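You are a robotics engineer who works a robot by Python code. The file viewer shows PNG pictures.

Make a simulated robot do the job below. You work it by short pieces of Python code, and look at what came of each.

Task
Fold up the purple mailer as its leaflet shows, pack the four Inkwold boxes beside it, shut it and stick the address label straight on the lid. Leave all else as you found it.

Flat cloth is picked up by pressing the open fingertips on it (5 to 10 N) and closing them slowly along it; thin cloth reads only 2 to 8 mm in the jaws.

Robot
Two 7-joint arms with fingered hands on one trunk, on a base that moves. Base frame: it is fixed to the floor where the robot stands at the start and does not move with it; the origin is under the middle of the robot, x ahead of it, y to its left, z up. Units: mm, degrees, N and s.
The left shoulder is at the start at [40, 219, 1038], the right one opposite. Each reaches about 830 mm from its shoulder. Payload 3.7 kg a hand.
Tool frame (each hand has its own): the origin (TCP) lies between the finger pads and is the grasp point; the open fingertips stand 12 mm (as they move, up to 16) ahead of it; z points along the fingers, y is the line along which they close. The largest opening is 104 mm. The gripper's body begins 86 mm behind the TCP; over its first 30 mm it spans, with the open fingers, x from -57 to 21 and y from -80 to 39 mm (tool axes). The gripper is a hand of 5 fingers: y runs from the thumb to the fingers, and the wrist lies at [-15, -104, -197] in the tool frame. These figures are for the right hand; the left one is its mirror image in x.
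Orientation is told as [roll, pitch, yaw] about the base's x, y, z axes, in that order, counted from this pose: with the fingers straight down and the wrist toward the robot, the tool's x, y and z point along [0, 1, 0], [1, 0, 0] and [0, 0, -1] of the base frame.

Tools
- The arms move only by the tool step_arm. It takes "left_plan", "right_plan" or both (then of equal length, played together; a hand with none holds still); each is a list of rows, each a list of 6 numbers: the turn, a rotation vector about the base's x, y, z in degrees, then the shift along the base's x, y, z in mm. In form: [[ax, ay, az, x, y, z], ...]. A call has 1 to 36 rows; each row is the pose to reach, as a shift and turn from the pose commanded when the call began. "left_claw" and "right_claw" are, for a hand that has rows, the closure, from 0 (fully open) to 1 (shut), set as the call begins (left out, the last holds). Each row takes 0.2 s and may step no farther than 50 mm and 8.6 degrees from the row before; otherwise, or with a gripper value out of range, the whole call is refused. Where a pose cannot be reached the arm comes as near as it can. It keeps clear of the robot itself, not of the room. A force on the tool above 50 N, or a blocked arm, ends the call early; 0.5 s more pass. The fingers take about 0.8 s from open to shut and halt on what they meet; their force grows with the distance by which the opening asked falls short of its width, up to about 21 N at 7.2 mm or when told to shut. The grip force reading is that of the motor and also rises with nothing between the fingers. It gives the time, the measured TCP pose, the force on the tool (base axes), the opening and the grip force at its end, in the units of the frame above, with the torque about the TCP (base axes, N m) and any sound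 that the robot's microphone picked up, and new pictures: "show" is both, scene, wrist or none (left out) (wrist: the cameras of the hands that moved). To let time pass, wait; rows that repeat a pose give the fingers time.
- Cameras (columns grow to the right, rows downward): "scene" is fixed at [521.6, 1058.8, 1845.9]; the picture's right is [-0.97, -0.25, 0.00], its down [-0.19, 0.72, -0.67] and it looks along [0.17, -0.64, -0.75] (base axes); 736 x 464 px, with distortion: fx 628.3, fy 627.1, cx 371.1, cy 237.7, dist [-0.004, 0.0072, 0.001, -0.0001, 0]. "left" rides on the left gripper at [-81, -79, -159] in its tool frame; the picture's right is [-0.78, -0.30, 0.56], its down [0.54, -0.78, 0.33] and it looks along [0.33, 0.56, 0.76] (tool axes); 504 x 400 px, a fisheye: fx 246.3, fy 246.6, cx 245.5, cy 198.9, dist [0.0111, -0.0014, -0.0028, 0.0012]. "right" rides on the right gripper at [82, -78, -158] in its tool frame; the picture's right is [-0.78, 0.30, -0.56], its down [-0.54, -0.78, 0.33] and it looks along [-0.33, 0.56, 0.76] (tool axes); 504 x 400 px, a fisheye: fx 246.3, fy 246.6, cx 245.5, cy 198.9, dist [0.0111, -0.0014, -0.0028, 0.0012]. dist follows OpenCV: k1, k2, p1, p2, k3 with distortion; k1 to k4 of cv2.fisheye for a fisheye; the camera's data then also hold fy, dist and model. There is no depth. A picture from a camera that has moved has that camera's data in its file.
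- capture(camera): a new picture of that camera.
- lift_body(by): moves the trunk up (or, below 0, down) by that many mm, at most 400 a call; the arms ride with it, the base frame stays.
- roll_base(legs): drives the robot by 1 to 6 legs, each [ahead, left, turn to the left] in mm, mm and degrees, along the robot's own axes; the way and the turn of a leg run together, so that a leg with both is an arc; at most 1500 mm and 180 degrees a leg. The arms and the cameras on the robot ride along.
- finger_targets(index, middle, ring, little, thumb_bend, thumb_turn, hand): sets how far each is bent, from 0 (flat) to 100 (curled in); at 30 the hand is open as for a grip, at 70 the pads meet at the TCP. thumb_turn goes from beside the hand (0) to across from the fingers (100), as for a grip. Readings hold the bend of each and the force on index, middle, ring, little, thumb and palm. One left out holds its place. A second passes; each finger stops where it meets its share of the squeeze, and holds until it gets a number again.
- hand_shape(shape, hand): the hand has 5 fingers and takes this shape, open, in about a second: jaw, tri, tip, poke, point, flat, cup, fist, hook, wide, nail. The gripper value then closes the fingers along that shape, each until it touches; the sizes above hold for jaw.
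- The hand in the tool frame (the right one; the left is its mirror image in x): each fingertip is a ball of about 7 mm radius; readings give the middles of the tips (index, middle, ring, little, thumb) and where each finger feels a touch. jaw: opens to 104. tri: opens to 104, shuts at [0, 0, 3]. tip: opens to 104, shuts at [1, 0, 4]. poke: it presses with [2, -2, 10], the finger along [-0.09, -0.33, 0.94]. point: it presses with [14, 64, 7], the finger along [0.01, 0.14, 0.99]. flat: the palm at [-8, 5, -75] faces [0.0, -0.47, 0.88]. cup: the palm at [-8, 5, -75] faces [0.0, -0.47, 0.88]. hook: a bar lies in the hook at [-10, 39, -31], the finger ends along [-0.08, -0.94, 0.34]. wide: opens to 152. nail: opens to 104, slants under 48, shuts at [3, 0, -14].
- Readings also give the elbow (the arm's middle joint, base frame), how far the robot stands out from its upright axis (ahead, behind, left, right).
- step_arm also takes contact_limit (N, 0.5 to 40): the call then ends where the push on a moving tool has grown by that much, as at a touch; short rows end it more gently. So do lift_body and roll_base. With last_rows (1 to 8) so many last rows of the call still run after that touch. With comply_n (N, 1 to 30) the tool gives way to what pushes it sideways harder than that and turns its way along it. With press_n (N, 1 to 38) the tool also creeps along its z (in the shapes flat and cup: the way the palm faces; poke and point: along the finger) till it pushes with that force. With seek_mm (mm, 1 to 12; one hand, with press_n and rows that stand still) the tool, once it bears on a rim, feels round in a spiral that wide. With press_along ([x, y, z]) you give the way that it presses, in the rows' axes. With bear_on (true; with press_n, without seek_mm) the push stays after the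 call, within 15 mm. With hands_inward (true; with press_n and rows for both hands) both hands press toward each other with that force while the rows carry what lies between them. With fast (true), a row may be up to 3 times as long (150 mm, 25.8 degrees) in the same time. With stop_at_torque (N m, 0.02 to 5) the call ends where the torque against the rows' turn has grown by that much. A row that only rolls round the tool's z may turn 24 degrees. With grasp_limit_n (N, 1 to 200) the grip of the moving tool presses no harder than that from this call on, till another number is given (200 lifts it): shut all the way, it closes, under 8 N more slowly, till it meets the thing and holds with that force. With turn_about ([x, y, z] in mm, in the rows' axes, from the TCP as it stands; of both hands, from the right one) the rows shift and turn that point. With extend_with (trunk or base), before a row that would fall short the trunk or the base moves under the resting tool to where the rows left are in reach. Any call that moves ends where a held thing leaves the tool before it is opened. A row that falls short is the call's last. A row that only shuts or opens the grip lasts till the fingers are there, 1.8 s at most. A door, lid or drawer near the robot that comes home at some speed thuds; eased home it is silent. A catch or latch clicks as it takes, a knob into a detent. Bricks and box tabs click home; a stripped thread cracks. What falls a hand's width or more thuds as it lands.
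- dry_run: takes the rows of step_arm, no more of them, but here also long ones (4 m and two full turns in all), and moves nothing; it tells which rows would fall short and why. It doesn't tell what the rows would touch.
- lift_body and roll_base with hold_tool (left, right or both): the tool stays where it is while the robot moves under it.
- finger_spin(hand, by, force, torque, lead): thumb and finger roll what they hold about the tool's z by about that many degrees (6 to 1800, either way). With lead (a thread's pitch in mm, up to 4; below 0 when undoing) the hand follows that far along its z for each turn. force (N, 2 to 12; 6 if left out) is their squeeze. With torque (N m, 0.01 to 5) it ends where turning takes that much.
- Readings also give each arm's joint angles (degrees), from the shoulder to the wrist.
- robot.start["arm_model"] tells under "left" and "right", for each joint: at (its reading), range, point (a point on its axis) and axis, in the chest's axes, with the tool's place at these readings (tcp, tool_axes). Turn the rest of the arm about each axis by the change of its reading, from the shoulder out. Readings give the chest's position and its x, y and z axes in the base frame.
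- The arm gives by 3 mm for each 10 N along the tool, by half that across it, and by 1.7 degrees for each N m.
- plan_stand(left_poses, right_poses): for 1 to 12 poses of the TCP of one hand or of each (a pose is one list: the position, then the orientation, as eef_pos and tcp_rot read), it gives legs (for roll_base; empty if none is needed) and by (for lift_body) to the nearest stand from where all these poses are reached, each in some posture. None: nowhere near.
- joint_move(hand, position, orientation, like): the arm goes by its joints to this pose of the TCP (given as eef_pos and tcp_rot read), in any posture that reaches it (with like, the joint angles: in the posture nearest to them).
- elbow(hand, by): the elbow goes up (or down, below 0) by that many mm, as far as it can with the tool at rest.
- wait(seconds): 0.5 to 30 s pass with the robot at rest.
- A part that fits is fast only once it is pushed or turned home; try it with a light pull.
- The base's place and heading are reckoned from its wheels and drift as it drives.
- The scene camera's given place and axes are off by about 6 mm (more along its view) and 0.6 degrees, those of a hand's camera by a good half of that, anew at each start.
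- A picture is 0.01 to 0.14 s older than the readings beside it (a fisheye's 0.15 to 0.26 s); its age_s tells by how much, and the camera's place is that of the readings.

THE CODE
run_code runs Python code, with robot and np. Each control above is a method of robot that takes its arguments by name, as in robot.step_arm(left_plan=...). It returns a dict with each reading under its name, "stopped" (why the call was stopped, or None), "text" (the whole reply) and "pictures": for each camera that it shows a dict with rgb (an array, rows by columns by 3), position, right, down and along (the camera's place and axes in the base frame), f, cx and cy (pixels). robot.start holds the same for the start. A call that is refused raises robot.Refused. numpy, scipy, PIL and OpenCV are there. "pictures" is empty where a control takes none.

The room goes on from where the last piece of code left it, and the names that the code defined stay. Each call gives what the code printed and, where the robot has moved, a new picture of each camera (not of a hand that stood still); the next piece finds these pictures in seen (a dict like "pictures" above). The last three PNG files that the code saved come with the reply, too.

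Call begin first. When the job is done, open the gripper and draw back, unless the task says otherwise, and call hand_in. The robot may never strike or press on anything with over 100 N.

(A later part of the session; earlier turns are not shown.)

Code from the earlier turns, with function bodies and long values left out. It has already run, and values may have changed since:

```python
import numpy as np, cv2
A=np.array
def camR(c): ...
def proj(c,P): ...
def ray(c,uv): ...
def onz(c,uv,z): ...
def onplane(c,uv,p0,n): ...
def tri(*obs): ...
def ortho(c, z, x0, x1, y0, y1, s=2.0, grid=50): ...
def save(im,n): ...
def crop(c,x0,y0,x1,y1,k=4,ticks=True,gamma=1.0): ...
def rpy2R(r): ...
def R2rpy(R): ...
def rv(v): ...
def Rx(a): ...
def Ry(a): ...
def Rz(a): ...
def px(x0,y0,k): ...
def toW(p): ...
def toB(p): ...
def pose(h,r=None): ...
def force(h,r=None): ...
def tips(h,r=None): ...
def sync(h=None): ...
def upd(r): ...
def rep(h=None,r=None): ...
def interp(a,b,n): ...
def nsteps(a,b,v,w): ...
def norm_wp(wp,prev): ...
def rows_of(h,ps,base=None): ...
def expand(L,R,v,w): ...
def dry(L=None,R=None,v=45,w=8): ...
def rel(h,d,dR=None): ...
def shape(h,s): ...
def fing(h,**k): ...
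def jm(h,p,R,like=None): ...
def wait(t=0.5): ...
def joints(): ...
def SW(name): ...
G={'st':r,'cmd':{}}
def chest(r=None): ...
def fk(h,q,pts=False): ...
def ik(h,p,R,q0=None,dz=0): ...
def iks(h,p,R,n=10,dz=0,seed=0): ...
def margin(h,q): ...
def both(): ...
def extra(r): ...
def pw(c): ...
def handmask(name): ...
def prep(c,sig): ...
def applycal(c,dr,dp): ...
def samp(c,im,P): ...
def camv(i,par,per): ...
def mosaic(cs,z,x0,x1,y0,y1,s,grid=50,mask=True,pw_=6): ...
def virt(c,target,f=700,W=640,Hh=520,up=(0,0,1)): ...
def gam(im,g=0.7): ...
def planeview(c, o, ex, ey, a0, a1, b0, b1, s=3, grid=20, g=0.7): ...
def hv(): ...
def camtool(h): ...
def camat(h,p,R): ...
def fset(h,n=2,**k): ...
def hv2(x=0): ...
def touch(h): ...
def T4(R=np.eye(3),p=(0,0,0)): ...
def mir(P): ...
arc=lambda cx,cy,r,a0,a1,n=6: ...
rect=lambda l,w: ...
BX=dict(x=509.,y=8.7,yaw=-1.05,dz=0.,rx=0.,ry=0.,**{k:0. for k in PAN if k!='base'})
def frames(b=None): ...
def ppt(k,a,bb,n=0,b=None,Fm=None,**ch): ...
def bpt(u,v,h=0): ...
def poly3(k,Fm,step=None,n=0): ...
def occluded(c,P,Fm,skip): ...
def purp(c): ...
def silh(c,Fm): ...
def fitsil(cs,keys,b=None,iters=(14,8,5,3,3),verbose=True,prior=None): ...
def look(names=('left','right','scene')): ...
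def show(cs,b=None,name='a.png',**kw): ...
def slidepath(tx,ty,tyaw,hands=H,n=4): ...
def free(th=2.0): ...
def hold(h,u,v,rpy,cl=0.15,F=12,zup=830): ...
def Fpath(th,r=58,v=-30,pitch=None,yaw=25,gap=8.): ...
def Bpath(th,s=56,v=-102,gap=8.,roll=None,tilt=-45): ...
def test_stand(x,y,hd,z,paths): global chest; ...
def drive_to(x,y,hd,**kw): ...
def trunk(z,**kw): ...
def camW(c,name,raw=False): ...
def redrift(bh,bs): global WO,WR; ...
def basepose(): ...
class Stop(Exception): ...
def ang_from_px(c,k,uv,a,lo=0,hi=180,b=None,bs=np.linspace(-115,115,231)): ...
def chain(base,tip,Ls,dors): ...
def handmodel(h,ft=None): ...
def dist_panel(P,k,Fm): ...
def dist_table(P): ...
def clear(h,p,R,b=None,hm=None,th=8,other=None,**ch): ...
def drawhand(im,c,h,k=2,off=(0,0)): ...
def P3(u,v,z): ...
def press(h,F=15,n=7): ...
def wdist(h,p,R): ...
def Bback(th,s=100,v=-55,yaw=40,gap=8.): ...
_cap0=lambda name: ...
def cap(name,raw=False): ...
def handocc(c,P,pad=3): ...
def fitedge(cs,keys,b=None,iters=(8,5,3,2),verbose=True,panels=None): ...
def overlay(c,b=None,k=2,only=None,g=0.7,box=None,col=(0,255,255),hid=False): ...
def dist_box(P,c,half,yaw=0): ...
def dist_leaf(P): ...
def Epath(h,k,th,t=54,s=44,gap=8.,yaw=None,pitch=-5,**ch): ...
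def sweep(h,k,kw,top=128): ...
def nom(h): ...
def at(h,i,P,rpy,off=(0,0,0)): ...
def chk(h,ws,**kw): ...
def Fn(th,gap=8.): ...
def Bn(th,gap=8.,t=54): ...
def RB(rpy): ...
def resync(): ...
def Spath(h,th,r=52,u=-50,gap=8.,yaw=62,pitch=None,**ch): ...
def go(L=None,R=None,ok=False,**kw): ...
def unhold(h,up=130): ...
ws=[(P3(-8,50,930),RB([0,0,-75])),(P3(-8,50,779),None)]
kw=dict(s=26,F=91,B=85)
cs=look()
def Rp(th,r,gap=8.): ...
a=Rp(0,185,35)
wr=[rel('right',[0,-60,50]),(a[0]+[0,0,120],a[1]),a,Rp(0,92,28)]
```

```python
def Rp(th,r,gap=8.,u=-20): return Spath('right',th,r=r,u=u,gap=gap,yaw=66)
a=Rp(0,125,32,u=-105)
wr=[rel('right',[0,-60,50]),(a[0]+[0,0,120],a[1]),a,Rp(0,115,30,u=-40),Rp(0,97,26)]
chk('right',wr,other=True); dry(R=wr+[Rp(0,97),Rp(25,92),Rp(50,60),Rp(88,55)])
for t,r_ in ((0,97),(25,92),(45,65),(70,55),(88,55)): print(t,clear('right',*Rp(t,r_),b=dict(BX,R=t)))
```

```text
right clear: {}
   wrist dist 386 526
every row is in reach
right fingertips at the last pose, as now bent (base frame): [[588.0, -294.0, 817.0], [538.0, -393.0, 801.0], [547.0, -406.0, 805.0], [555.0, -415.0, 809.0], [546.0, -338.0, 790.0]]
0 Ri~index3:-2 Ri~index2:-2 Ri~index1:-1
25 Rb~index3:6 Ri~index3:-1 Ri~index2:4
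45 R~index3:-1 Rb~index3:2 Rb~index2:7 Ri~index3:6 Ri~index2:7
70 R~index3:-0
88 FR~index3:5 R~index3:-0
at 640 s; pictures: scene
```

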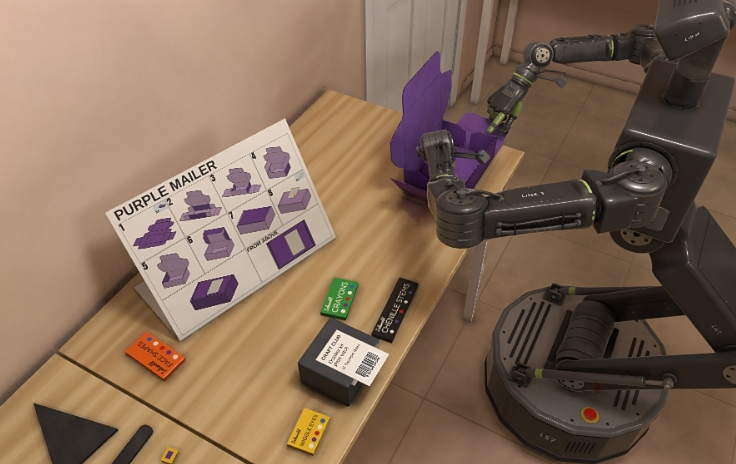

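```python
go(R=wr,v=22)
for ws_ in ([Rp(0,97),Rp(12,95)],[Rp(25,92),Rp(36,80)],[Rp(48,62),Rp(60,55)],[Rp(72,55),Rp(82,55)],[Rp(87,55)]):
    go(R=ws_,v=5,hold=1); touch('right')
    if np.linalg.norm(force('right'))>8: raise Stop('force')
cs=look(); BX.update(R=88); BX.update(fitedge(cs,['x','y','yaw','R','Rb','B','F','FR','BR'],iters=(10,6,4,2))); show(cs[:1])
```

```text
R p [ 434.7 -338.9  650.7] rpy [ -0.2 -46.   64.6] F [-0.  -0.4 -0.4] err [-1.   0.3  1.5] w 51.5 ff [0.0, 0.0, 0.1, 0.0, 0.0, 0.0]
R p [ 435.1 -338.8  688.5] rpy [  0.  -44.5  64.5] F [-0.3 -1.1 -0.2] err [ 0.3  0.3 -0. ] w 53.7 ff [1.2, 0.1, 0.1, 0.1, 0.1, 0.0]
  right index tool [16.9, 107.4, -28.6] W [ 444.2 -280.4  784.2]
R p [ 430.2 -318.5  720.9] rpy [  0.2 -40.5  64.5] F [ 0.6 -2.1 -0.3] err [-2.6  0.7 -0.2] w 53.5 ff [3.3, 0.1, 0.0, 0.0, 0.0, 0.1]
  right index tool [16.2, 106.7, -29.2] W [ 442.5 -255.5  812.4]
R p [ 430.1 -293.8  736.2] rpy [  0.9 -35.5  63.8] F [ 1.9 -4.5  5.3] err [ 0.3 -1.3  4.7] w 61.5 ff [7.4, 0.1, 0.0, 0.0, 0.0, 0.0]
  right index tool [18.0, 112.9, -40.4] W [ 444.7 -224.9  834.9]
R p [ 426.2 -279.2  754.9] rpy [  0.2 -28.8  64.3] F [-0.9 -2.2  7.3] err [-0.8  1.4  6. ] w 59.1 ff [7.8, 0.1, 0.0, 0.0, 0.0, 0.0]
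  right index tool [17.4, 111.2, -36.8] W [ 445.2 -199.9  840.8]
R p [ 426.1 -275.9  756.2] rpy [ -0.2 -27.8  64.4] F [-1.  -1.8  7.2] err [-0.3  1.5  4.3] w 58.5 ff [7.8, 0.0, 0.1, 0.1, 0.1, 0.0]
  right index tool [17.8, 111.1, -36.5] W [ 445.1 -194.8  840.2]
efit x=470.5(0.1) y=-76.6(0.1) yaw=-1.4(0.0) R=96.3(0.4) Rb=-15.4(1.2) B=85.7(0.1) F=90.3(0.1) FR=93.6(0.7) BR=93.2(0.5) med 0.43 n 1084
at 654 s; pictures: scene, right, a.png
```

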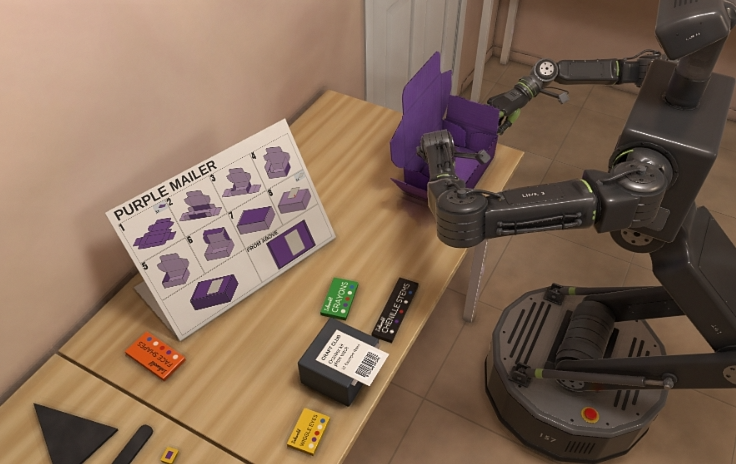

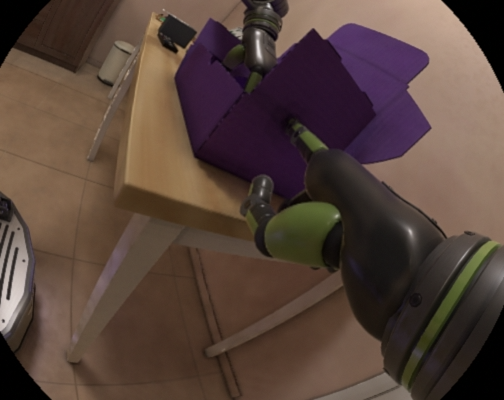

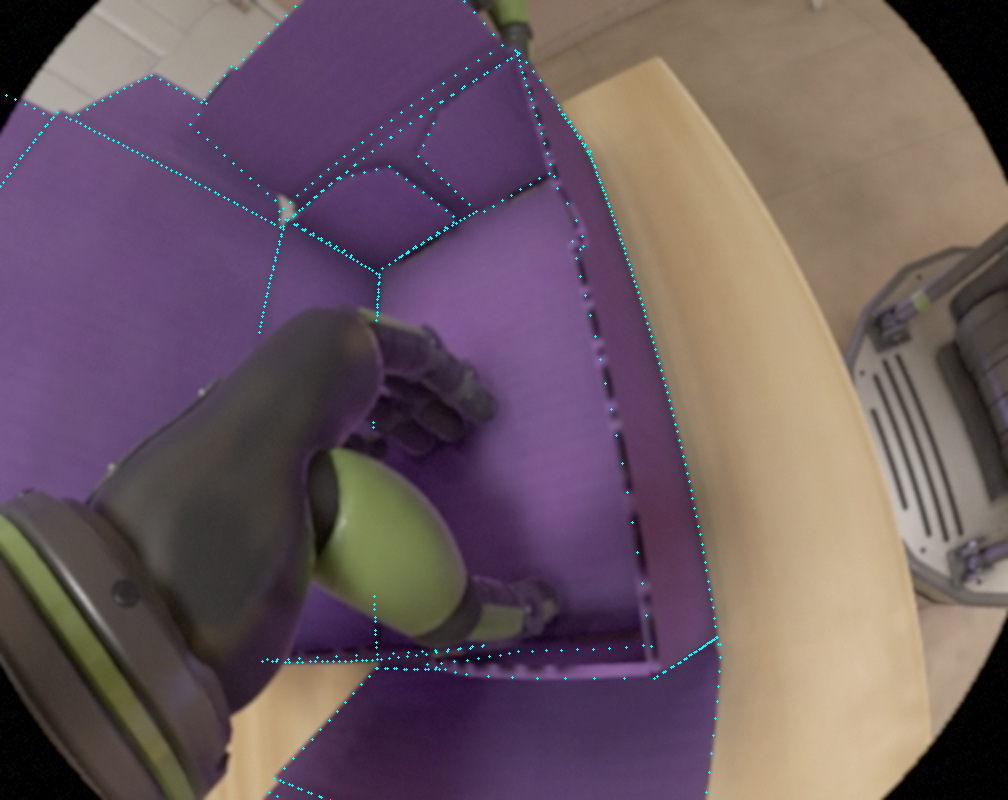

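```python
go(R=[rel('right',[0,0,22])],v=4,hold=1); touch('right')
cs=look(); BX.update(R=90,Rb=0); BX.update(fitedge(cs,['R','Rb','Ri'],iters=(10,6,4,2)))
go(R=[Rp(75,85,8),Rp(60,88,10),Rp(48,90,14)],v=7,hold=2); touch('right')
cs=look(); BX.update(R=56,Rb=0,Ri=0); BX.update(fitedge(cs,['x','y','yaw','R','Rb','B','F','FR','BR'],iters=(16,10,6,4,2))); show(cs[:1])
```

```text
R p [ 425.3 -277.2  775. ] rpy [  0.  -26.7  64.8] F [-0.5 -0.4  1.6] err [-1.1  0.2  1.1] w 49.7 ff [7.2, 0.0, 0.0, 0.1, 0.1, 0.0]
  right index tool [16.1, 102.2, -22.4] W [ 445.4 -196.8  840.9]
efit R=97.0(0.4) Rb=-38.5(4.1) Ri=22.5(5.0) med 0.5 n 1086
R p [ 430.8 -324.2  740.5] rpy [ -0.3 -36.8  64.9] F [ 0.4 -0.3 -0.3] err [ 0.8 -0.2 -1.1] w 50.4 ff [0.0, 0.1, 0.0, 0.0, 0.0, 0.0]
right no touch
efit x=470.7(0.1) y=-76.9(0.1) yaw=-1.5(0.0) R=60.3(0.5) Rb=0.4(1.3) B=85.8(0.1) F=90.2(0.1) FR=94.8(0.9) BR=94.7(0.8) med 0.47 n 1122
at 660 s; pictures: scene, right, a.png
```

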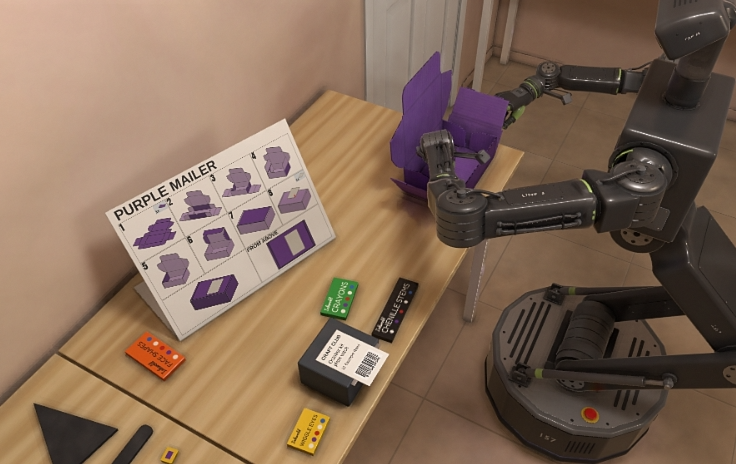

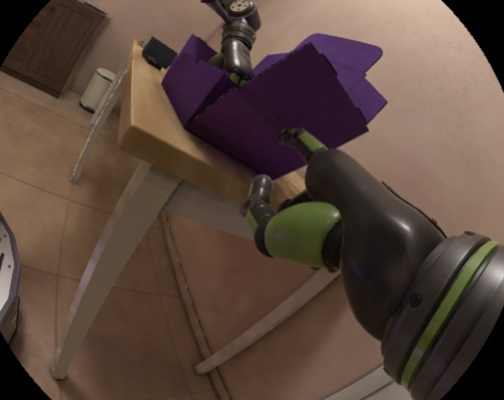

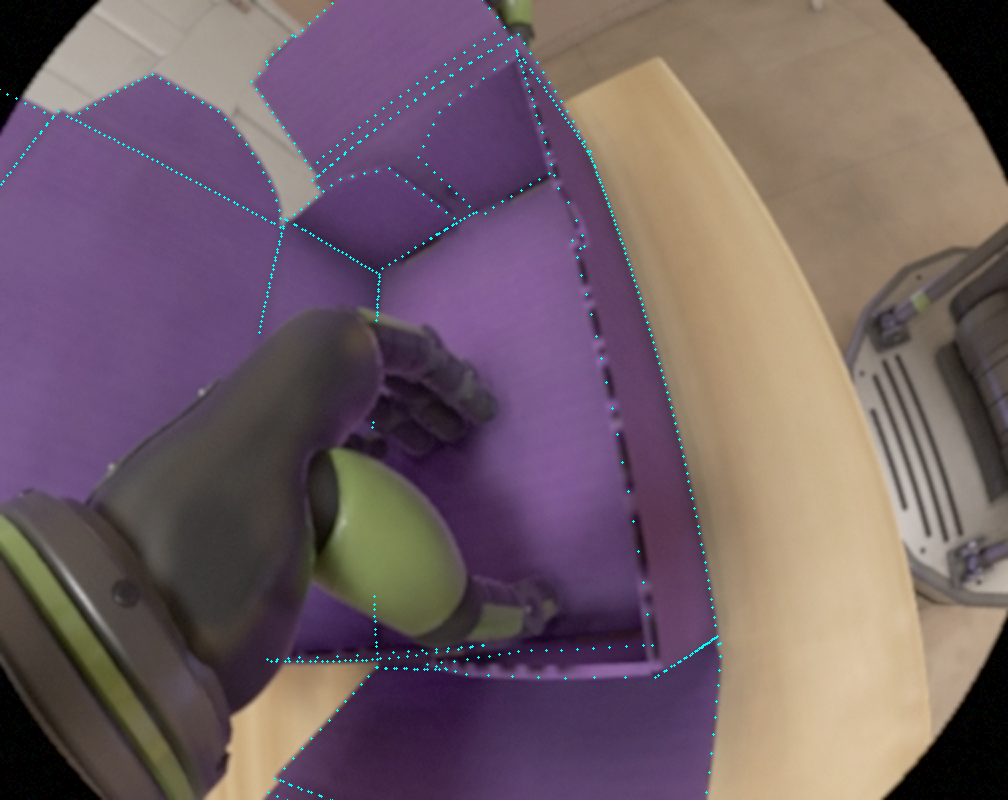

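```python
go(R=[rel('right',[0,-90,40]),(P3(-11,-290,870),RB([0,-50,90]))],v=25)
shape('right','jaw')
def jawtips(h,c):
    o=A([[6,59,3],[-11,59,4],[-28,60,0],[-43,57,-19],[0,-59,2.]]); s=A([[6,7,4],[-11,7,4],[-27,8,0],[-42,10,-12],[0,-8,3.]])
    t=o+(s-o)*c
    if h=='left': t[:,0]*=-1
    return t
def side2W(h,w,hh,u):
    return bpt(u,(116-w) if h=='left' else (w-116),hh)
def roll(h,phi,out=90,rho=52,hT=None,wT=-8.5,u=-11,pitch=None,dist=None):
    d=lambda a:A([np.sin(np.radians(a)),np.cos(np.radians(a))])
    a0=out-90; Bi=73*d(a0)+7*d(a0+phi/2); F=Bi+rho*d(a0+phi)+8*d(a0+phi-90)
    if pitch is None:
        if hT is None: hT=np.interp(phi,[60,90,120,150,180],[54,54,50,38,27])
        T=A([wT,hT]); D=F-T; dist=np.linalg.norm(D); pitch=-np.degrees(np.arctan2(D[1],D[0]))
    e=A([np.cos(np.radians(-pitch)),np.sin(np.radians(-pitch))]); zt=A([e[1],-e[0]])
    M=F-e*dist/2-zt*3.5
    c=float(np.clip((59-dist/2)/51.5,0,1))
    return (side2W(h,M[0],M[1],u),RB([0,pitch,-90 if h=='left' else 90])),c,pitch
def rollstate(h,phi,out):
    k='L' if h=='left' else 'R'; return dict(BX,**{k:out,k+'b':phi/2,k+'i':phi/2})
STEPS=[dict(phi=0,out=60,pitch=-62,dist=84),dict(phi=0,out=75,pitch=-60,dist=84),dict(phi=0,out=90,pitch=-58,dist=84),dict(phi=30,pitch=-54,dist=84)]+[dict(phi=p) for p in (60,75,90,105,120,135,150,165,178)]
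for s_ in STEPS:
    w_,c,pt=roll('right',**s_)
    print(s_['phi'],round(c,2),round(pt),round(wdist('right',*w_)),clear('right',*w_,b=rollstate('right',s_['phi'],s_.get('out',90)),hm=handmodel('right',jawtips('right',c)),other=True,th=4))
dry(R=[roll('right',**s_)[0] for s_ in STEPS])
```

```text
R p [ 453.6 -365.7  871.3] rpy [ -0.3 -50.   89.1] F [-0.4  0.3 -1. ] err [1.3 0.8 1.3] w 50.4 ff [0.1, 0.1, 0.0, 0.0, 0.1, 0.1]
0 0.33 -62 522 Ri~middle3:-2 Ri~middle2:-2 Ri~index3:0
0 0.33 -60 501 Ri~middle3:-0 Ri~index3:0 Ri~ring3:2
0 0.33 -58 485 Ri~middle3:-0 Ri~index3:0 Ri~ring3:3
30 0.33 -54 472 Ri~middle3:-0 Ri~index3:0 Ri~ring3:3
60 0.38 -48 462 R~thumb3:1 Ri~middle3:-1 Ri~index3:0 Ri~ring3:4
75 0.41 -37 449 R~thumb3:1 Ri~middle3:-1 Ri~index3:0 Ri~ring3:4
90 0.44 -26 439 R~thumb3:1 Ri~middle3:-1 Ri~index3:-0 Ri~ring3:3
105 0.47 -16 434 R~thumb3:1 Ri~middle3:-1 Ri~index3:-0 Ri~ring3:3
120 0.52 -7 431 R~thumb3:0 Ri~middle3:-1 Ri~index3:-0 Ri~ring3:3
135 0.59 -1 432 R~thumb3:0 Ri~middle3:-1 Ri~index3:-0 Ri~ring3:3
150 0.68 5 433 R~thumb3:0 Ri~middle3:-1 Ri~index3:-0 Ri~ring3:3
165 0.78 10 435 R~thumb3:0 Ri~middle3:-1 Ri~index3:-0 Ri~ring3:2
178 0.89 14 436 FR~index3:1 FR~middle3:2 BR~ring3:1 BR~middle3:1 R~thumb3:0 Ri~middle3:-1 Ri~index3:-1 Ri~ring3:1
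every row is in reach
right fingertips at the last pose, as now bent (base frame): [[608.0, -226.0, 773.0], [624.0, -231.0, 772.0], [640.0, -233.0, 775.0], [656.0, -237.0, 794.0], [585.0, -338.0, 802.0]]
at 663 s; pictures: scene, right
```

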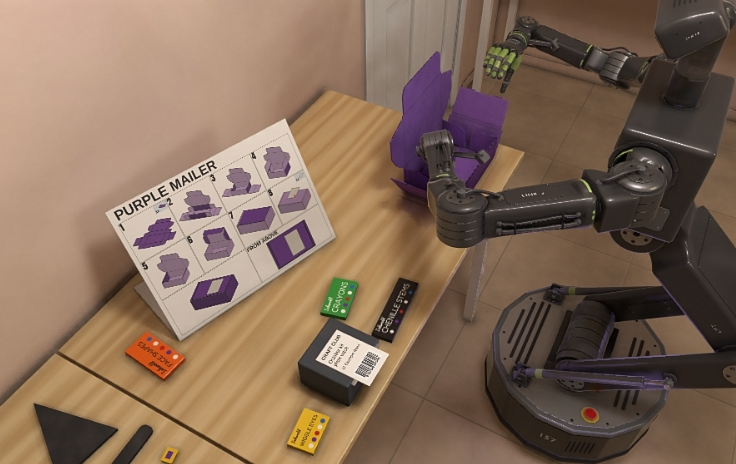

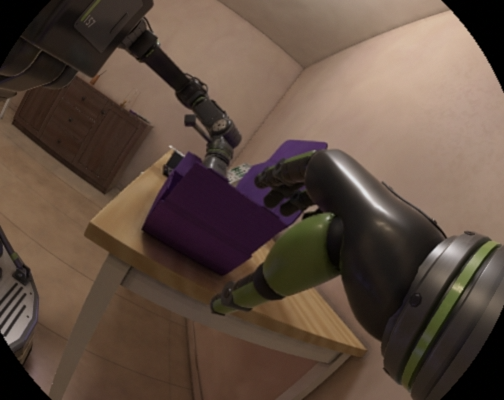

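```python
def dostep(h,s_,v=6,hold=1,lim=12,**kw):
    w_,c,pt=roll(h,**s_); K=h[0].upper()
    go(**{K:[w_],K.lower()+'c':c},v=v,w=3,hold=hold,quiet=True,**kw); r=G['st']
    print(s_['phi'],s_.get('out',90),'c',round(c,2),'F',force(h),'ff',r[h+'_finger forces'],'w',r[h+'_gripper_width'],'err',pose(h)[0]-w_[0])
    if np.linalg.norm(force(h))>lim: raise Stop('force')
w0,c0_,_=roll('right',phi=0,out=48,pitch=-62,dist=84)
chk('right',[w0],other=True); go(R=[w0],rc=c0_,v=15,hold=2)
for s_ in STEPS[:3]+[dict(phi=15,pitch=-56,dist=84),STEPS[3],dict(phi=45,pitch=-51,dist=83)]+STEPS[4:7]: dostep('right',s_)
touch('right')
cs=look(); BX.update(R=90,Rb=45,Ri=45); BX.update(fitedge(cs,['x','y','yaw','R','Rb','Ri','B','F'],iters=(12,8,5,3))); show(cs[:2])
```

```text
right clear: {}
   wrist dist 529 538
R p [ 454.6 -308.4  821.8] rpy [ -0.1 -61.9  88.7] F [-0.5 -0.2  0. ] err [0.8 1.2 2.8] w 71.7 ff [0.0, 0.0, 0.0, 0.1, 0.0, 0.0]
0 60 c 0.33 F [ 0.2 -1.1  0.5] ff [0.0, 0.1, 0.0, 0.0, 0.0, 0.1] w 71.7 err [-0.7  0.7  0.3]
0 75 c 0.33 F [-0.1 -0.  -0.3] ff [0.3, 0.1, 0.0, 0.0, 0.1, 0.0] w 70.4 err [0.2 1.2 1.1]
0 90 c 0.33 F [ 0.3 -0.4  0.9] ff [0.5, 0.0, 0.0, 0.1, 0.0, 0.0] w 70.9 err [-0.2  1.3  0.2]
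15 90 c 0.33 F [ 0.1 -1.3 -0.2] ff [1.2, 0.0, 0.0, 0.0, 0.0, 0.0] w 71.3 err [1.5 1.  1.1]
30 90 c 0.33 F [ 0.8 -2.7  0.3] ff [0.4, 1.4, 0.1, 0.0, 0.0, 0.1] w 71.5 err [0.  0.2 0.6]
45 90 c 0.34 F [-0.6 -1.7  0.8] ff [0.1, 2.3, 0.0, 0.0, 0.0, 0.0] w 69.8 err [ 0.4  2.  -0.2]
60 90 c 0.38 F [ 0.1 -1.1  1.2] ff [0.0, 1.6, 0.0, 0.1, 0.1, 0.1] w 65.0 err [0.4 0.7 1. ]
75 90 c 0.41 F [ 0.1 -3.9  2.1] ff [0.1, 1.5, 0.1, 0.0, 2.3, 0.0] w 57.8 err [ 1.8 -0.5  1.5]
90 90 c 0.44 F [ 0.9 -3.   2.1] ff [0.0, 1.8, 0.1, 0.0, 1.2, 0.0] w 58.3 err [1.4 0.2 1.1]
  right middle tool [-9.8, 36.1, 12.3] W [ 469.7 -132.1  840.7]
  right thumb tool [0.5, -31.9, 6.4] W [ 457.7 -195.5  816.2]
efit x=471.0(0.1) y=-77.4(0.1) yaw=-1.4(0.0) R=89.7(0.3) Rb=57.0(7.0) Ri=30.7(7.5) B=85.5(0.1) F=90.6(0.1) med 0.48 n 1022
at 677 s; pictures: scene, right, a.png, b.png
```

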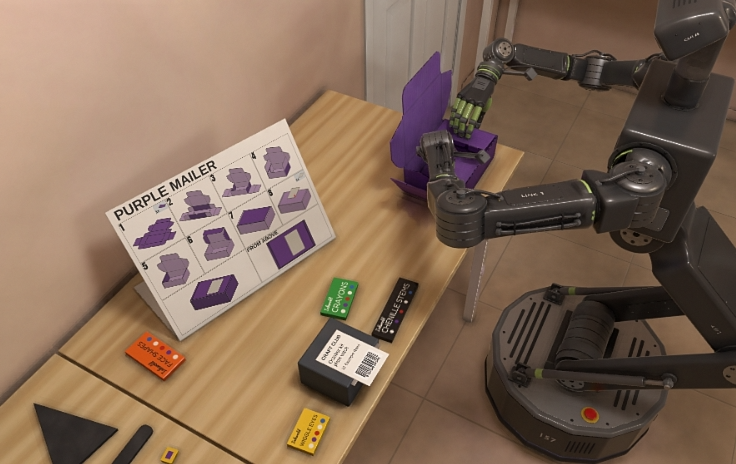

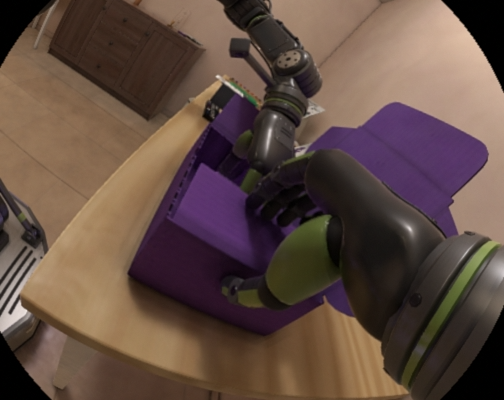

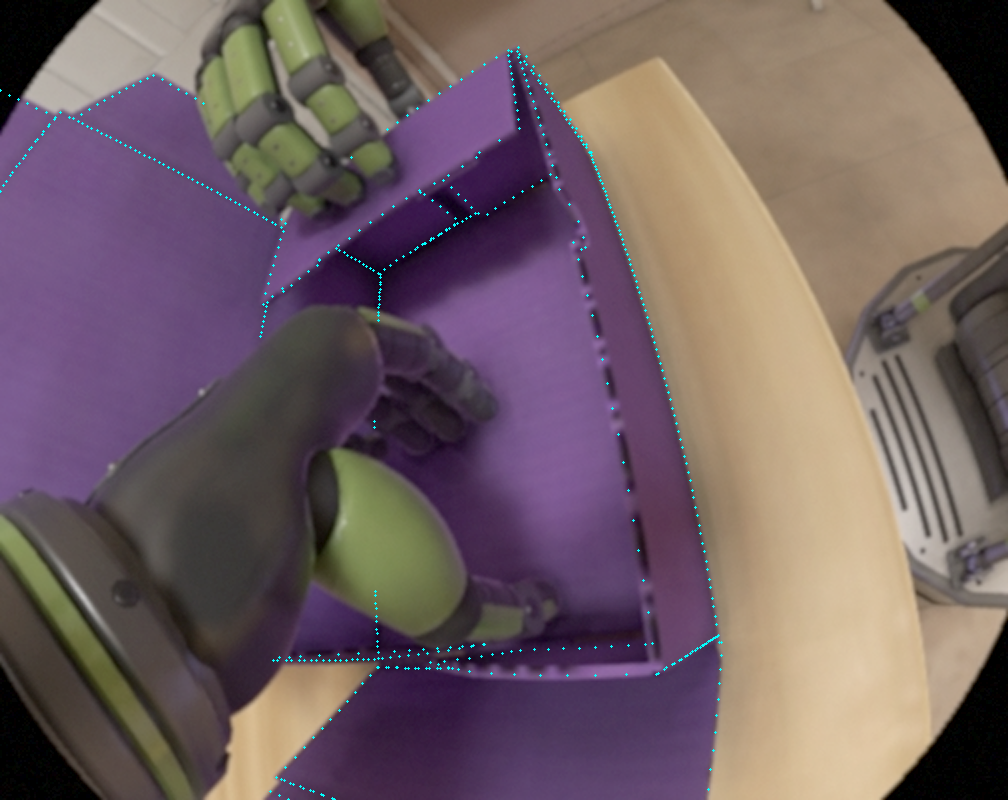

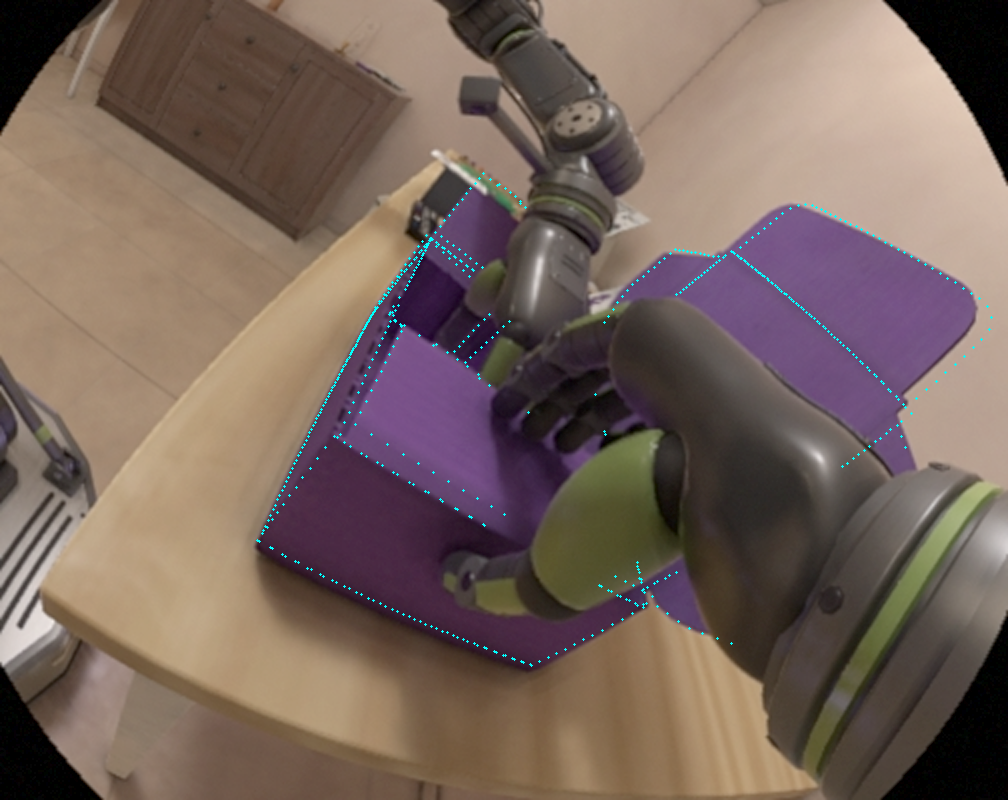

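```python
for s_ in [dict(phi=98),dict(phi=108),dict(phi=120),dict(phi=130,hT=44),dict(phi=140,hT=37),dict(phi=150,hT=31)]: dostep('right',s_,v=5)
touch('right')
cs=look(); BX.update(R=90,Rb=78,Ri=72); BX.update(fitedge(cs,['x','y','yaw','R','Rb','Ri','B','F'],iters=(12,8,5,3))); show(cs[:2])
```

```text
98 90 c 0.46 F [-1.3 -2.   3.5] ff [0.3, 1.2, 0.1, 0.0, 2.6, 0.0] w 54.5 err [0.7 1.1 0.6]
108 90 c 0.48 F [ 0.5 -1.4  1.4] ff [0.0, 1.6, 0.1, 0.1, 1.1, 0.0] w 54.5 err [1.5 1.5 0.7]
120 90 c 0.52 F [-0.3 -1.8  1.6] ff [0.0, 1.4, 0.0, 0.1, 2.3, 0.0] w 47.7 err [1.1 0.8 0.6]
130 90 c 0.56 F [-0.4 -0.7  3.6] ff [0.2, 1.8, 0.1, 0.0, 1.6, 0.0] w 44.0 err [0.8 0.4 1.9]
140 90 c 0.61 F [ 1.  -3.8  3.5] ff [1.3, 0.8, 0.1, 0.0, 5.4, 0.0] w 37.6 err [0.7 0.8 1.9]
150 90 c 0.68 F [-1.4 -2.7  4.8] ff [1.4, 0.7, 0.0, 0.0, 5.2, 0.1] w 33.4 err [ 2.8 -0.9  2.1]
  right index tool [5.1, 15.9, 5.8] W [ 455.7 -162.3  794.8]
  right middle tool [-10.6, 17.5, 7.2] W [ 471.4 -161.   793.5]
  right thumb tool [0.0, -16.6, 2.4] W [ 460.  -195.   796.4]
efit x=471.0(0.1) y=-76.7(0.1) yaw=-1.3(0.0) R=90.4(0.2) Rb=105.3(4.3) Ri=44.0(4.0) B=87.2(0.1) F=90.6(0.1) med 0.44 n 886
at 685 s; pictures: scene, right, a.png, b.png
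```

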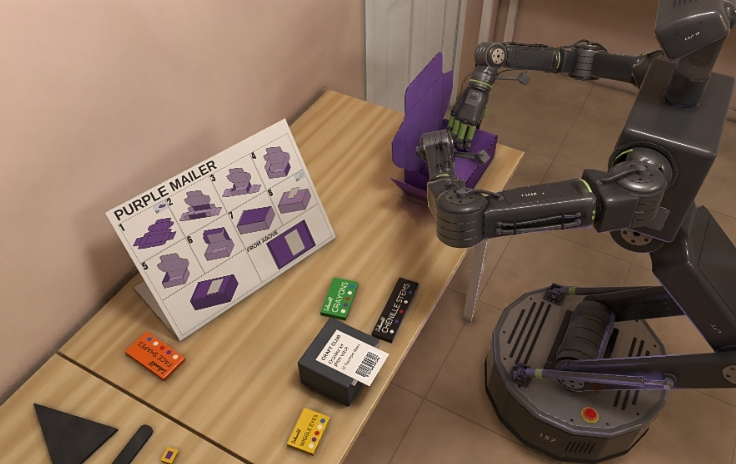

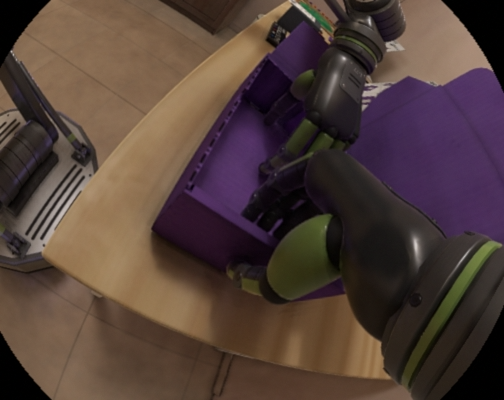

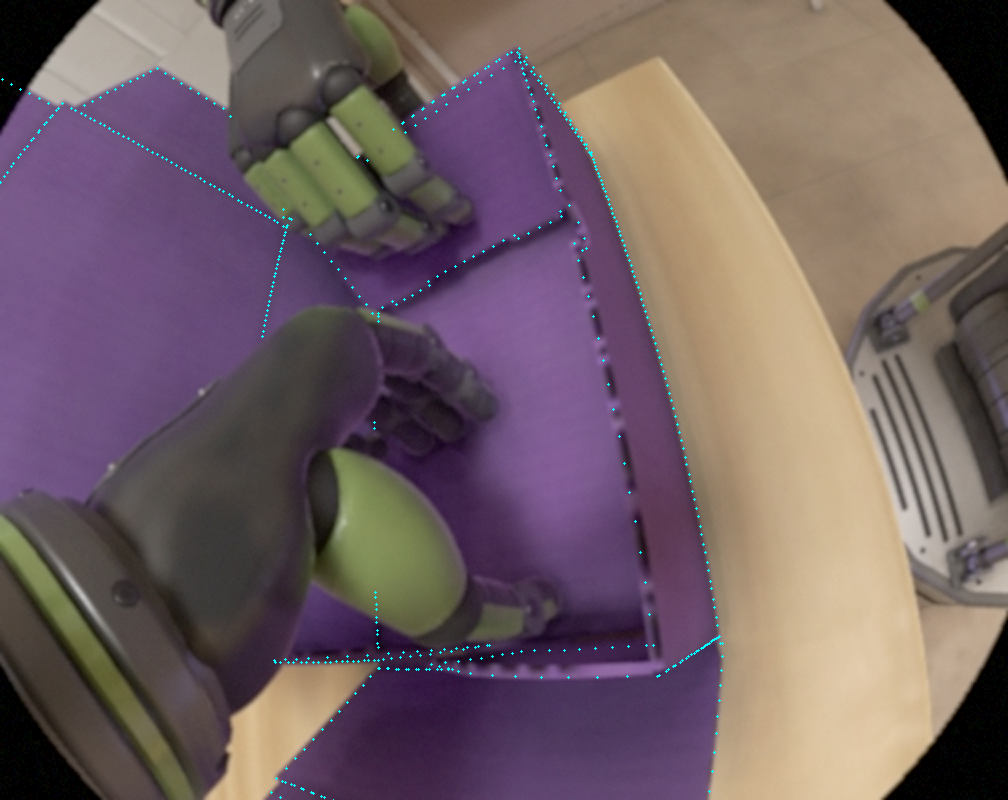

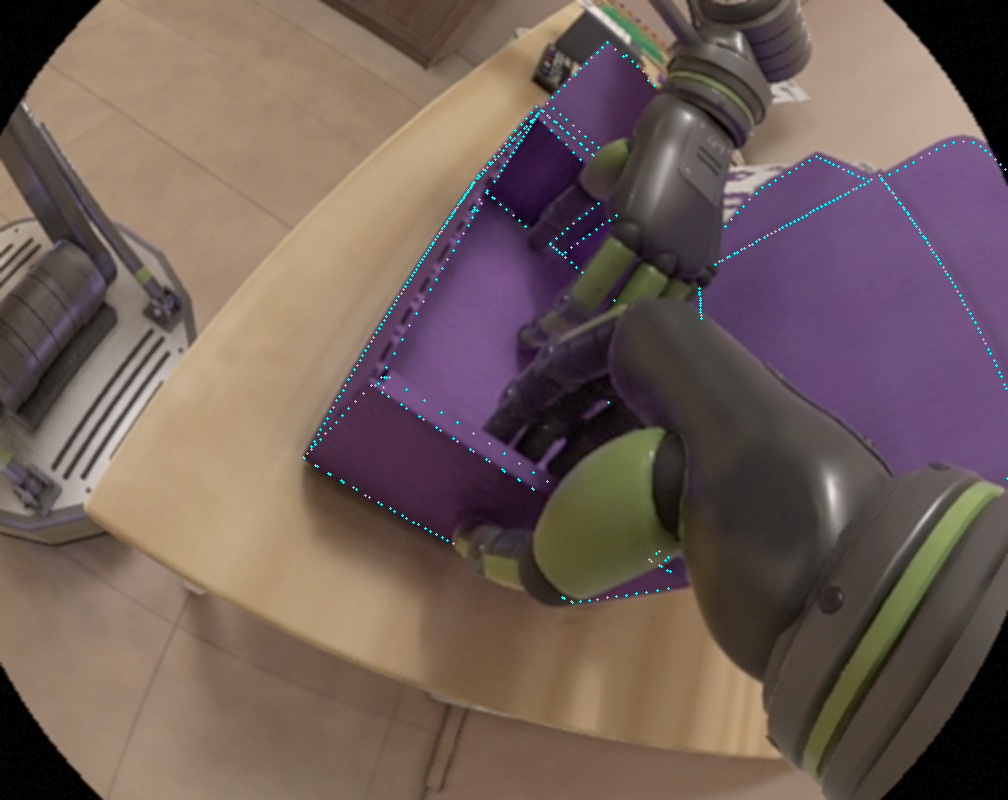

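```python
for s_ in [dict(phi=158,hT=27,wT=-9.5),dict(phi=165,hT=25,wT=-9.5),dict(phi=171,hT=23,wT=-9.5),dict(phi=176,hT=22,wT=-9.5),dict(phi=181,hT=22,wT=-9)]: dostep('right',s_,v=4,hold=2)
touch('right')
cs=look(); BX.update(R=90,Rb=90,Ri=88); BX.update(fitedge(cs,['x','y','yaw','R','Ri','B','F'],iters=(8,5,3))); save(crop(cs[0],130,10,330,190,5,gamma=.6),'a.png')
```

```text
158 90 c 0.73 F [ 0.4 -1.2  2.4] ff [0.9, 0.3, 0.5, 0.0, 1.8, 0.0] w 30.1 err [ 1.5 -1.1  1.9]
165 90 c 0.78 F [ 1.6 -1.5  2.6] ff [4.8, 2.3, 1.0, 0.1, 9.7, 0.0] w 24.0 err [0.7 1.  2.4]
171 90 c 0.83 F [ 1.1 -1.   7.1] ff [7.8, 4.6, 1.5, 0.1, 13.0, 0.1] w 21.6 err [1.1 1.4 2.9]
176 90 c 0.87 F [0.6 2.2 8.6] ff [12.6, 7.0, 2.2, 0.1, 18.5, 0.0] w 20.9 err [1.1 3.3 5. ]
181 90 c 0.92 F [0.4 7.  8.2] ff [14.8, 8.7, 2.4, 0.1, 16.6, 0.0] w 20.3 err [1.3 5.1 5.8]
  right index tool [6.5, 13.0, 4.6] W [ 452.4 -171.7  787.3]
  right middle tool [-12.7, 13.9, 7.1] W [ 471.7 -171.2  784.9]
  right ring tool [-26.9, 11.6, 0.7] W [ 485.8 -173.5  791.5]
  right thumb tool [-0.5, -10.8, 3.0] W [ 459.  -195.5  789.8]
efit x=471.2(0.1) y=-77.1(0.1) yaw=-1.4(0.0) R=89.0(0.2) Ri=94.3(1.9) B=87.2(0.1) F=90.5(0.1) med 0.47 n 890
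at 690 s; pictures: scene, right, a.png
```

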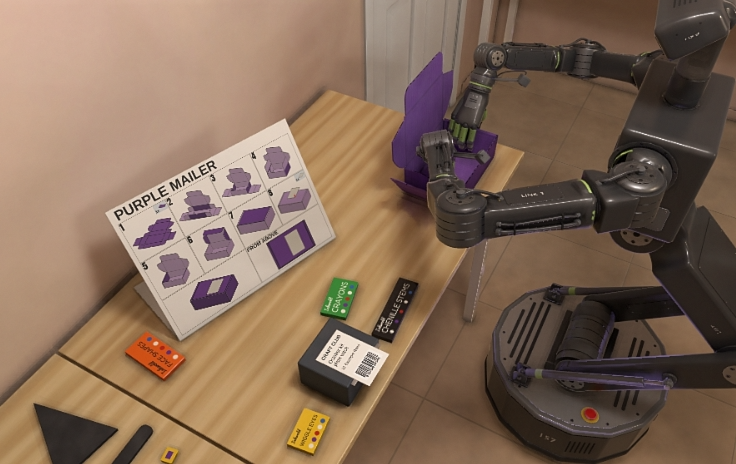

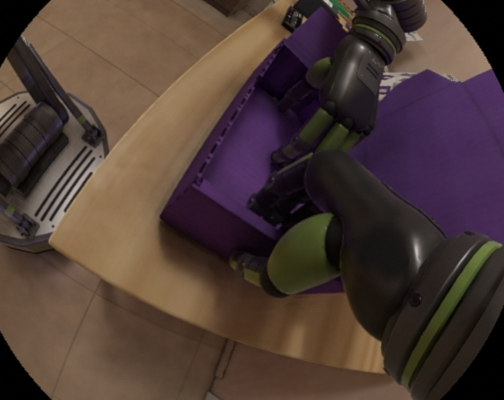

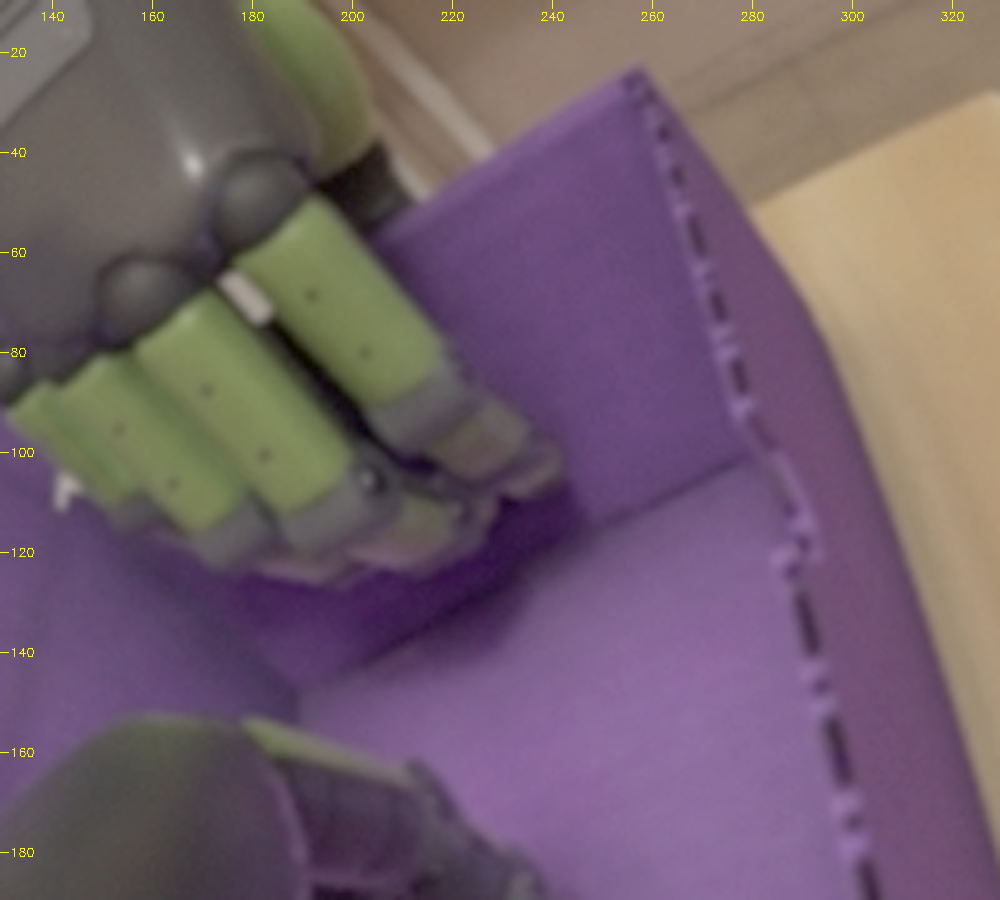

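```python
def toBox(p): return (np.linalg.inv(frames()['base'])@np.r_[p,1])[:3]
for uv in [(740,462),(600,527),(500,585),(370,660),(300,692)]:
    print(toBox(onz(cs[0],(130+uv[0]/5-.5,10+uv[1]/5-.5),763)))
BX.update(Rb=100,Ri=65); b=fitedge(cs,['R','Rb','Ri'],iters=(5,3,2)); BX.update(b)
save(overlay(cs[0],k=5,box=(130,10,330,190),g=.6),'a.png'); save(overlay(cs[1],k=6,box=(150,130,310,290),g=.55),'b.png'); save(crop(cs[1],150,130,310,290,6,gamma=.55),'c.png')
```

```text
[-49.4 -86.6   1.3]
[-16.  -88.8   1.3]
[ 10.4 -87.8   1.3]
[ 48.4 -87.5   1.3]
[ 71.6 -90.6   1.3]
efit R=89.0(0.2) Rb=146.7(21.1) Ri=12.6(22.5) med 0.5 n 872
at 690 s; pictures: a.png, b.png, c.png
```

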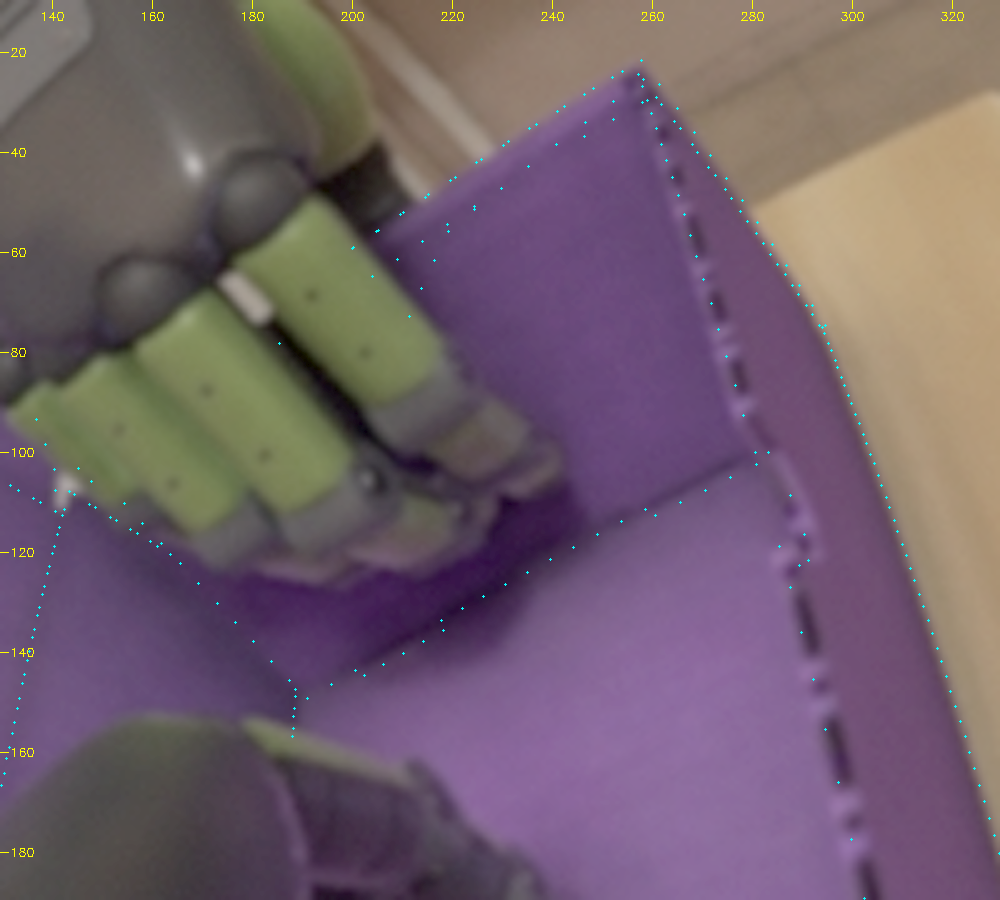

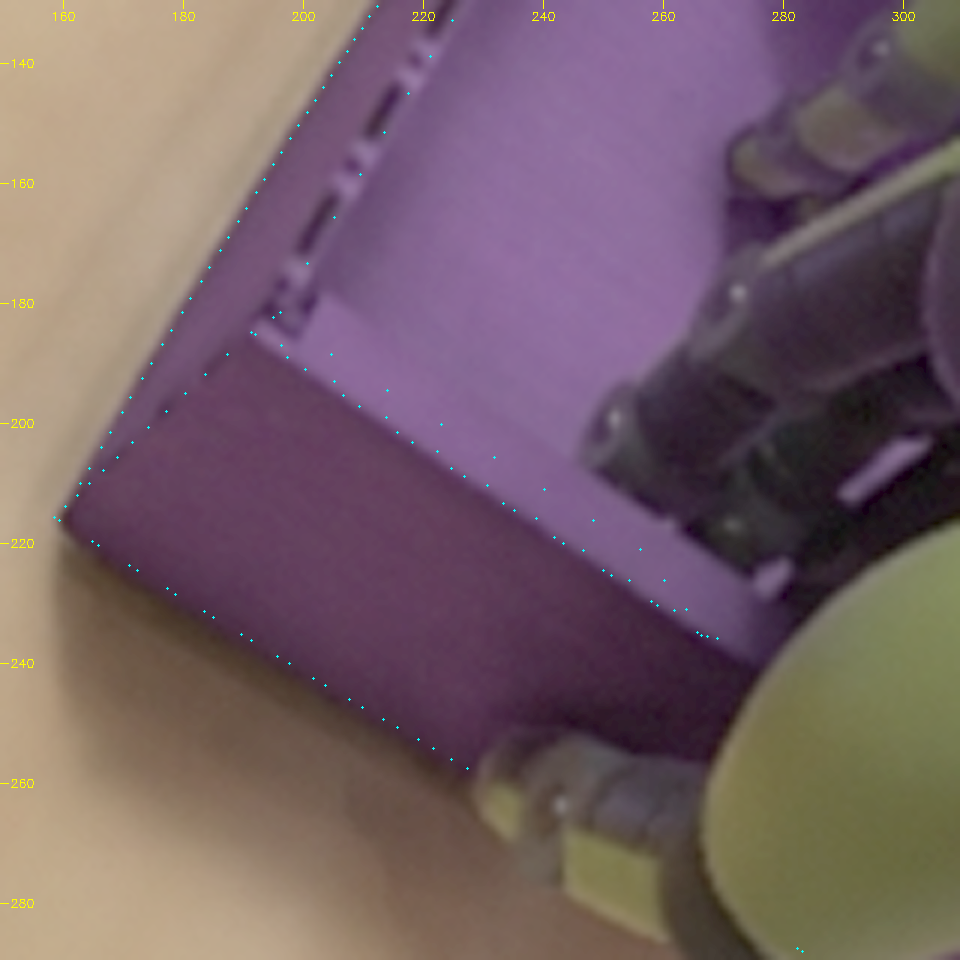

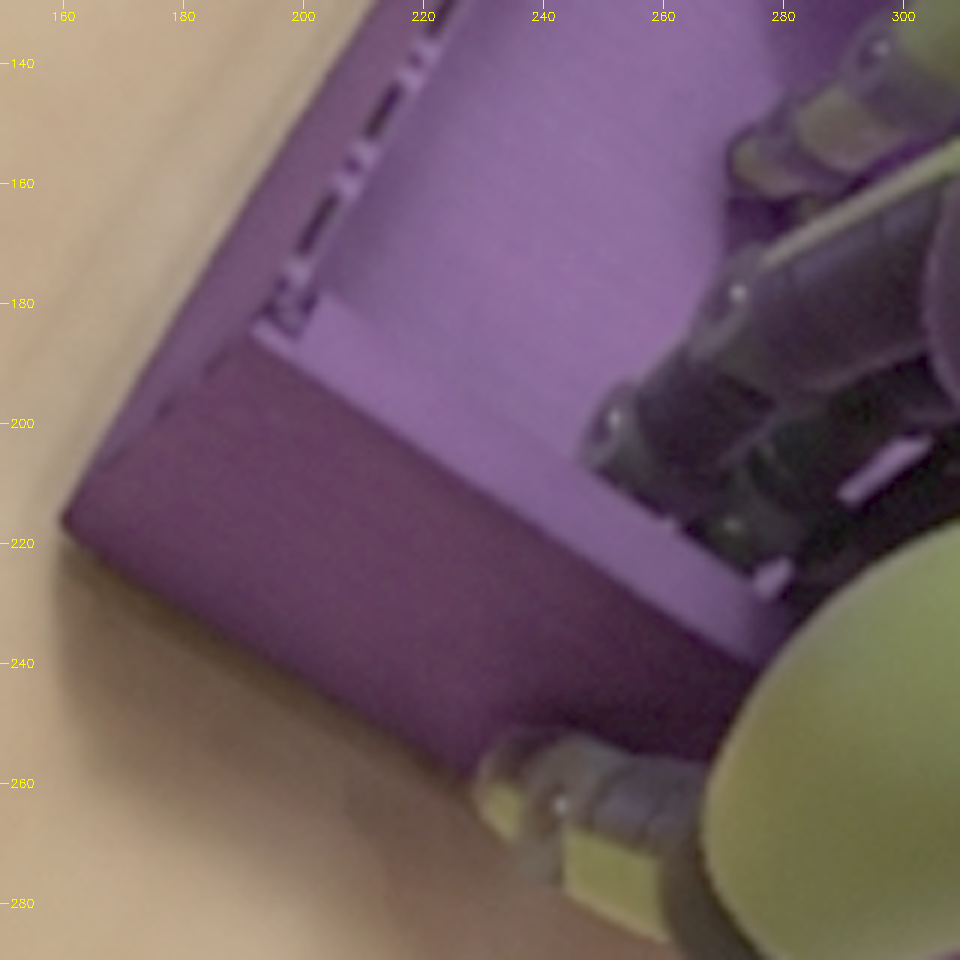

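```python
BX.update(Rb=100,Ri=64,R=89.5)
def st(h): r=G['st']; print('  F',force(h),'ff',r[h+'_finger forces'],'w',r[h+'_gripper_width'],'TCP',toBox(pose(h)[0]))
go(R=[rel('right',[0,2,5])],v=2,hold=1,quiet=True); st('right')
go(R=[rel('right',[0,1,3],Rz(BX['yaw'])@Rx(6)@Rz(-BX['yaw']))],v=1.5,w=2,hold=1,quiet=True); st('right'); print(R2rpy(pose('right')[1]))
go(R=[rel('right',[0,0,2],Rz(BX['yaw'])@Rx(6)@Rz(-BX['yaw']))],v=1.5,w=2,hold=1,quiet=True); st('right'); touch('right'); rep('left')
```

```text
F [1.1 3.4 1.3] ff [13.0, 6.3, 2.0, 0.1, 15.9, 0.0] w 20.5 TCP [ -11.3 -108.    32.4]
  F [ 2.2 -1.2  0.3] ff [8.0, 4.3, 0.4, 0.0, 15.5, 0.0] w 16.6 TCP [  -9.8 -110.    31.7]
[-0.  -3.1 88.6]
  F [ 1.6 -1.3 -0.9] ff [7.3, 3.8, 0.5, 0.6, 15.3, 0.0] w 15.6 TCP [ -11.6 -110.2   34.8]
  right index tool [6.9, 8.7, 3.0] W [ 450.3 -177.7  794.8]
  right middle tool [-11.1, 7.9, 3.0] W [ 468.3 -179.   794.7]
  right ring tool [-27.5, 7.7, -1.0] W [ 484.6 -180.2  798.7]
  right little tool [-42.4, 7.8, -12.3] W [ 499.5 -182.2  809.9]
  right thumb tool [-0.3, -9.1, 4.2] W [ 457.1 -195.3  791. ]
L p [466.6 -28.5 773.6] rpy [ -0.1  -1.  -76.5] F [-1.9  2.  19.8] err [ 1.5 -0.3 -0.1] w 64.6 ff [10.0, 2.2, 0.1, 0.0, 7.3, 0.0]
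at 694 s; pictures: scene, right
```

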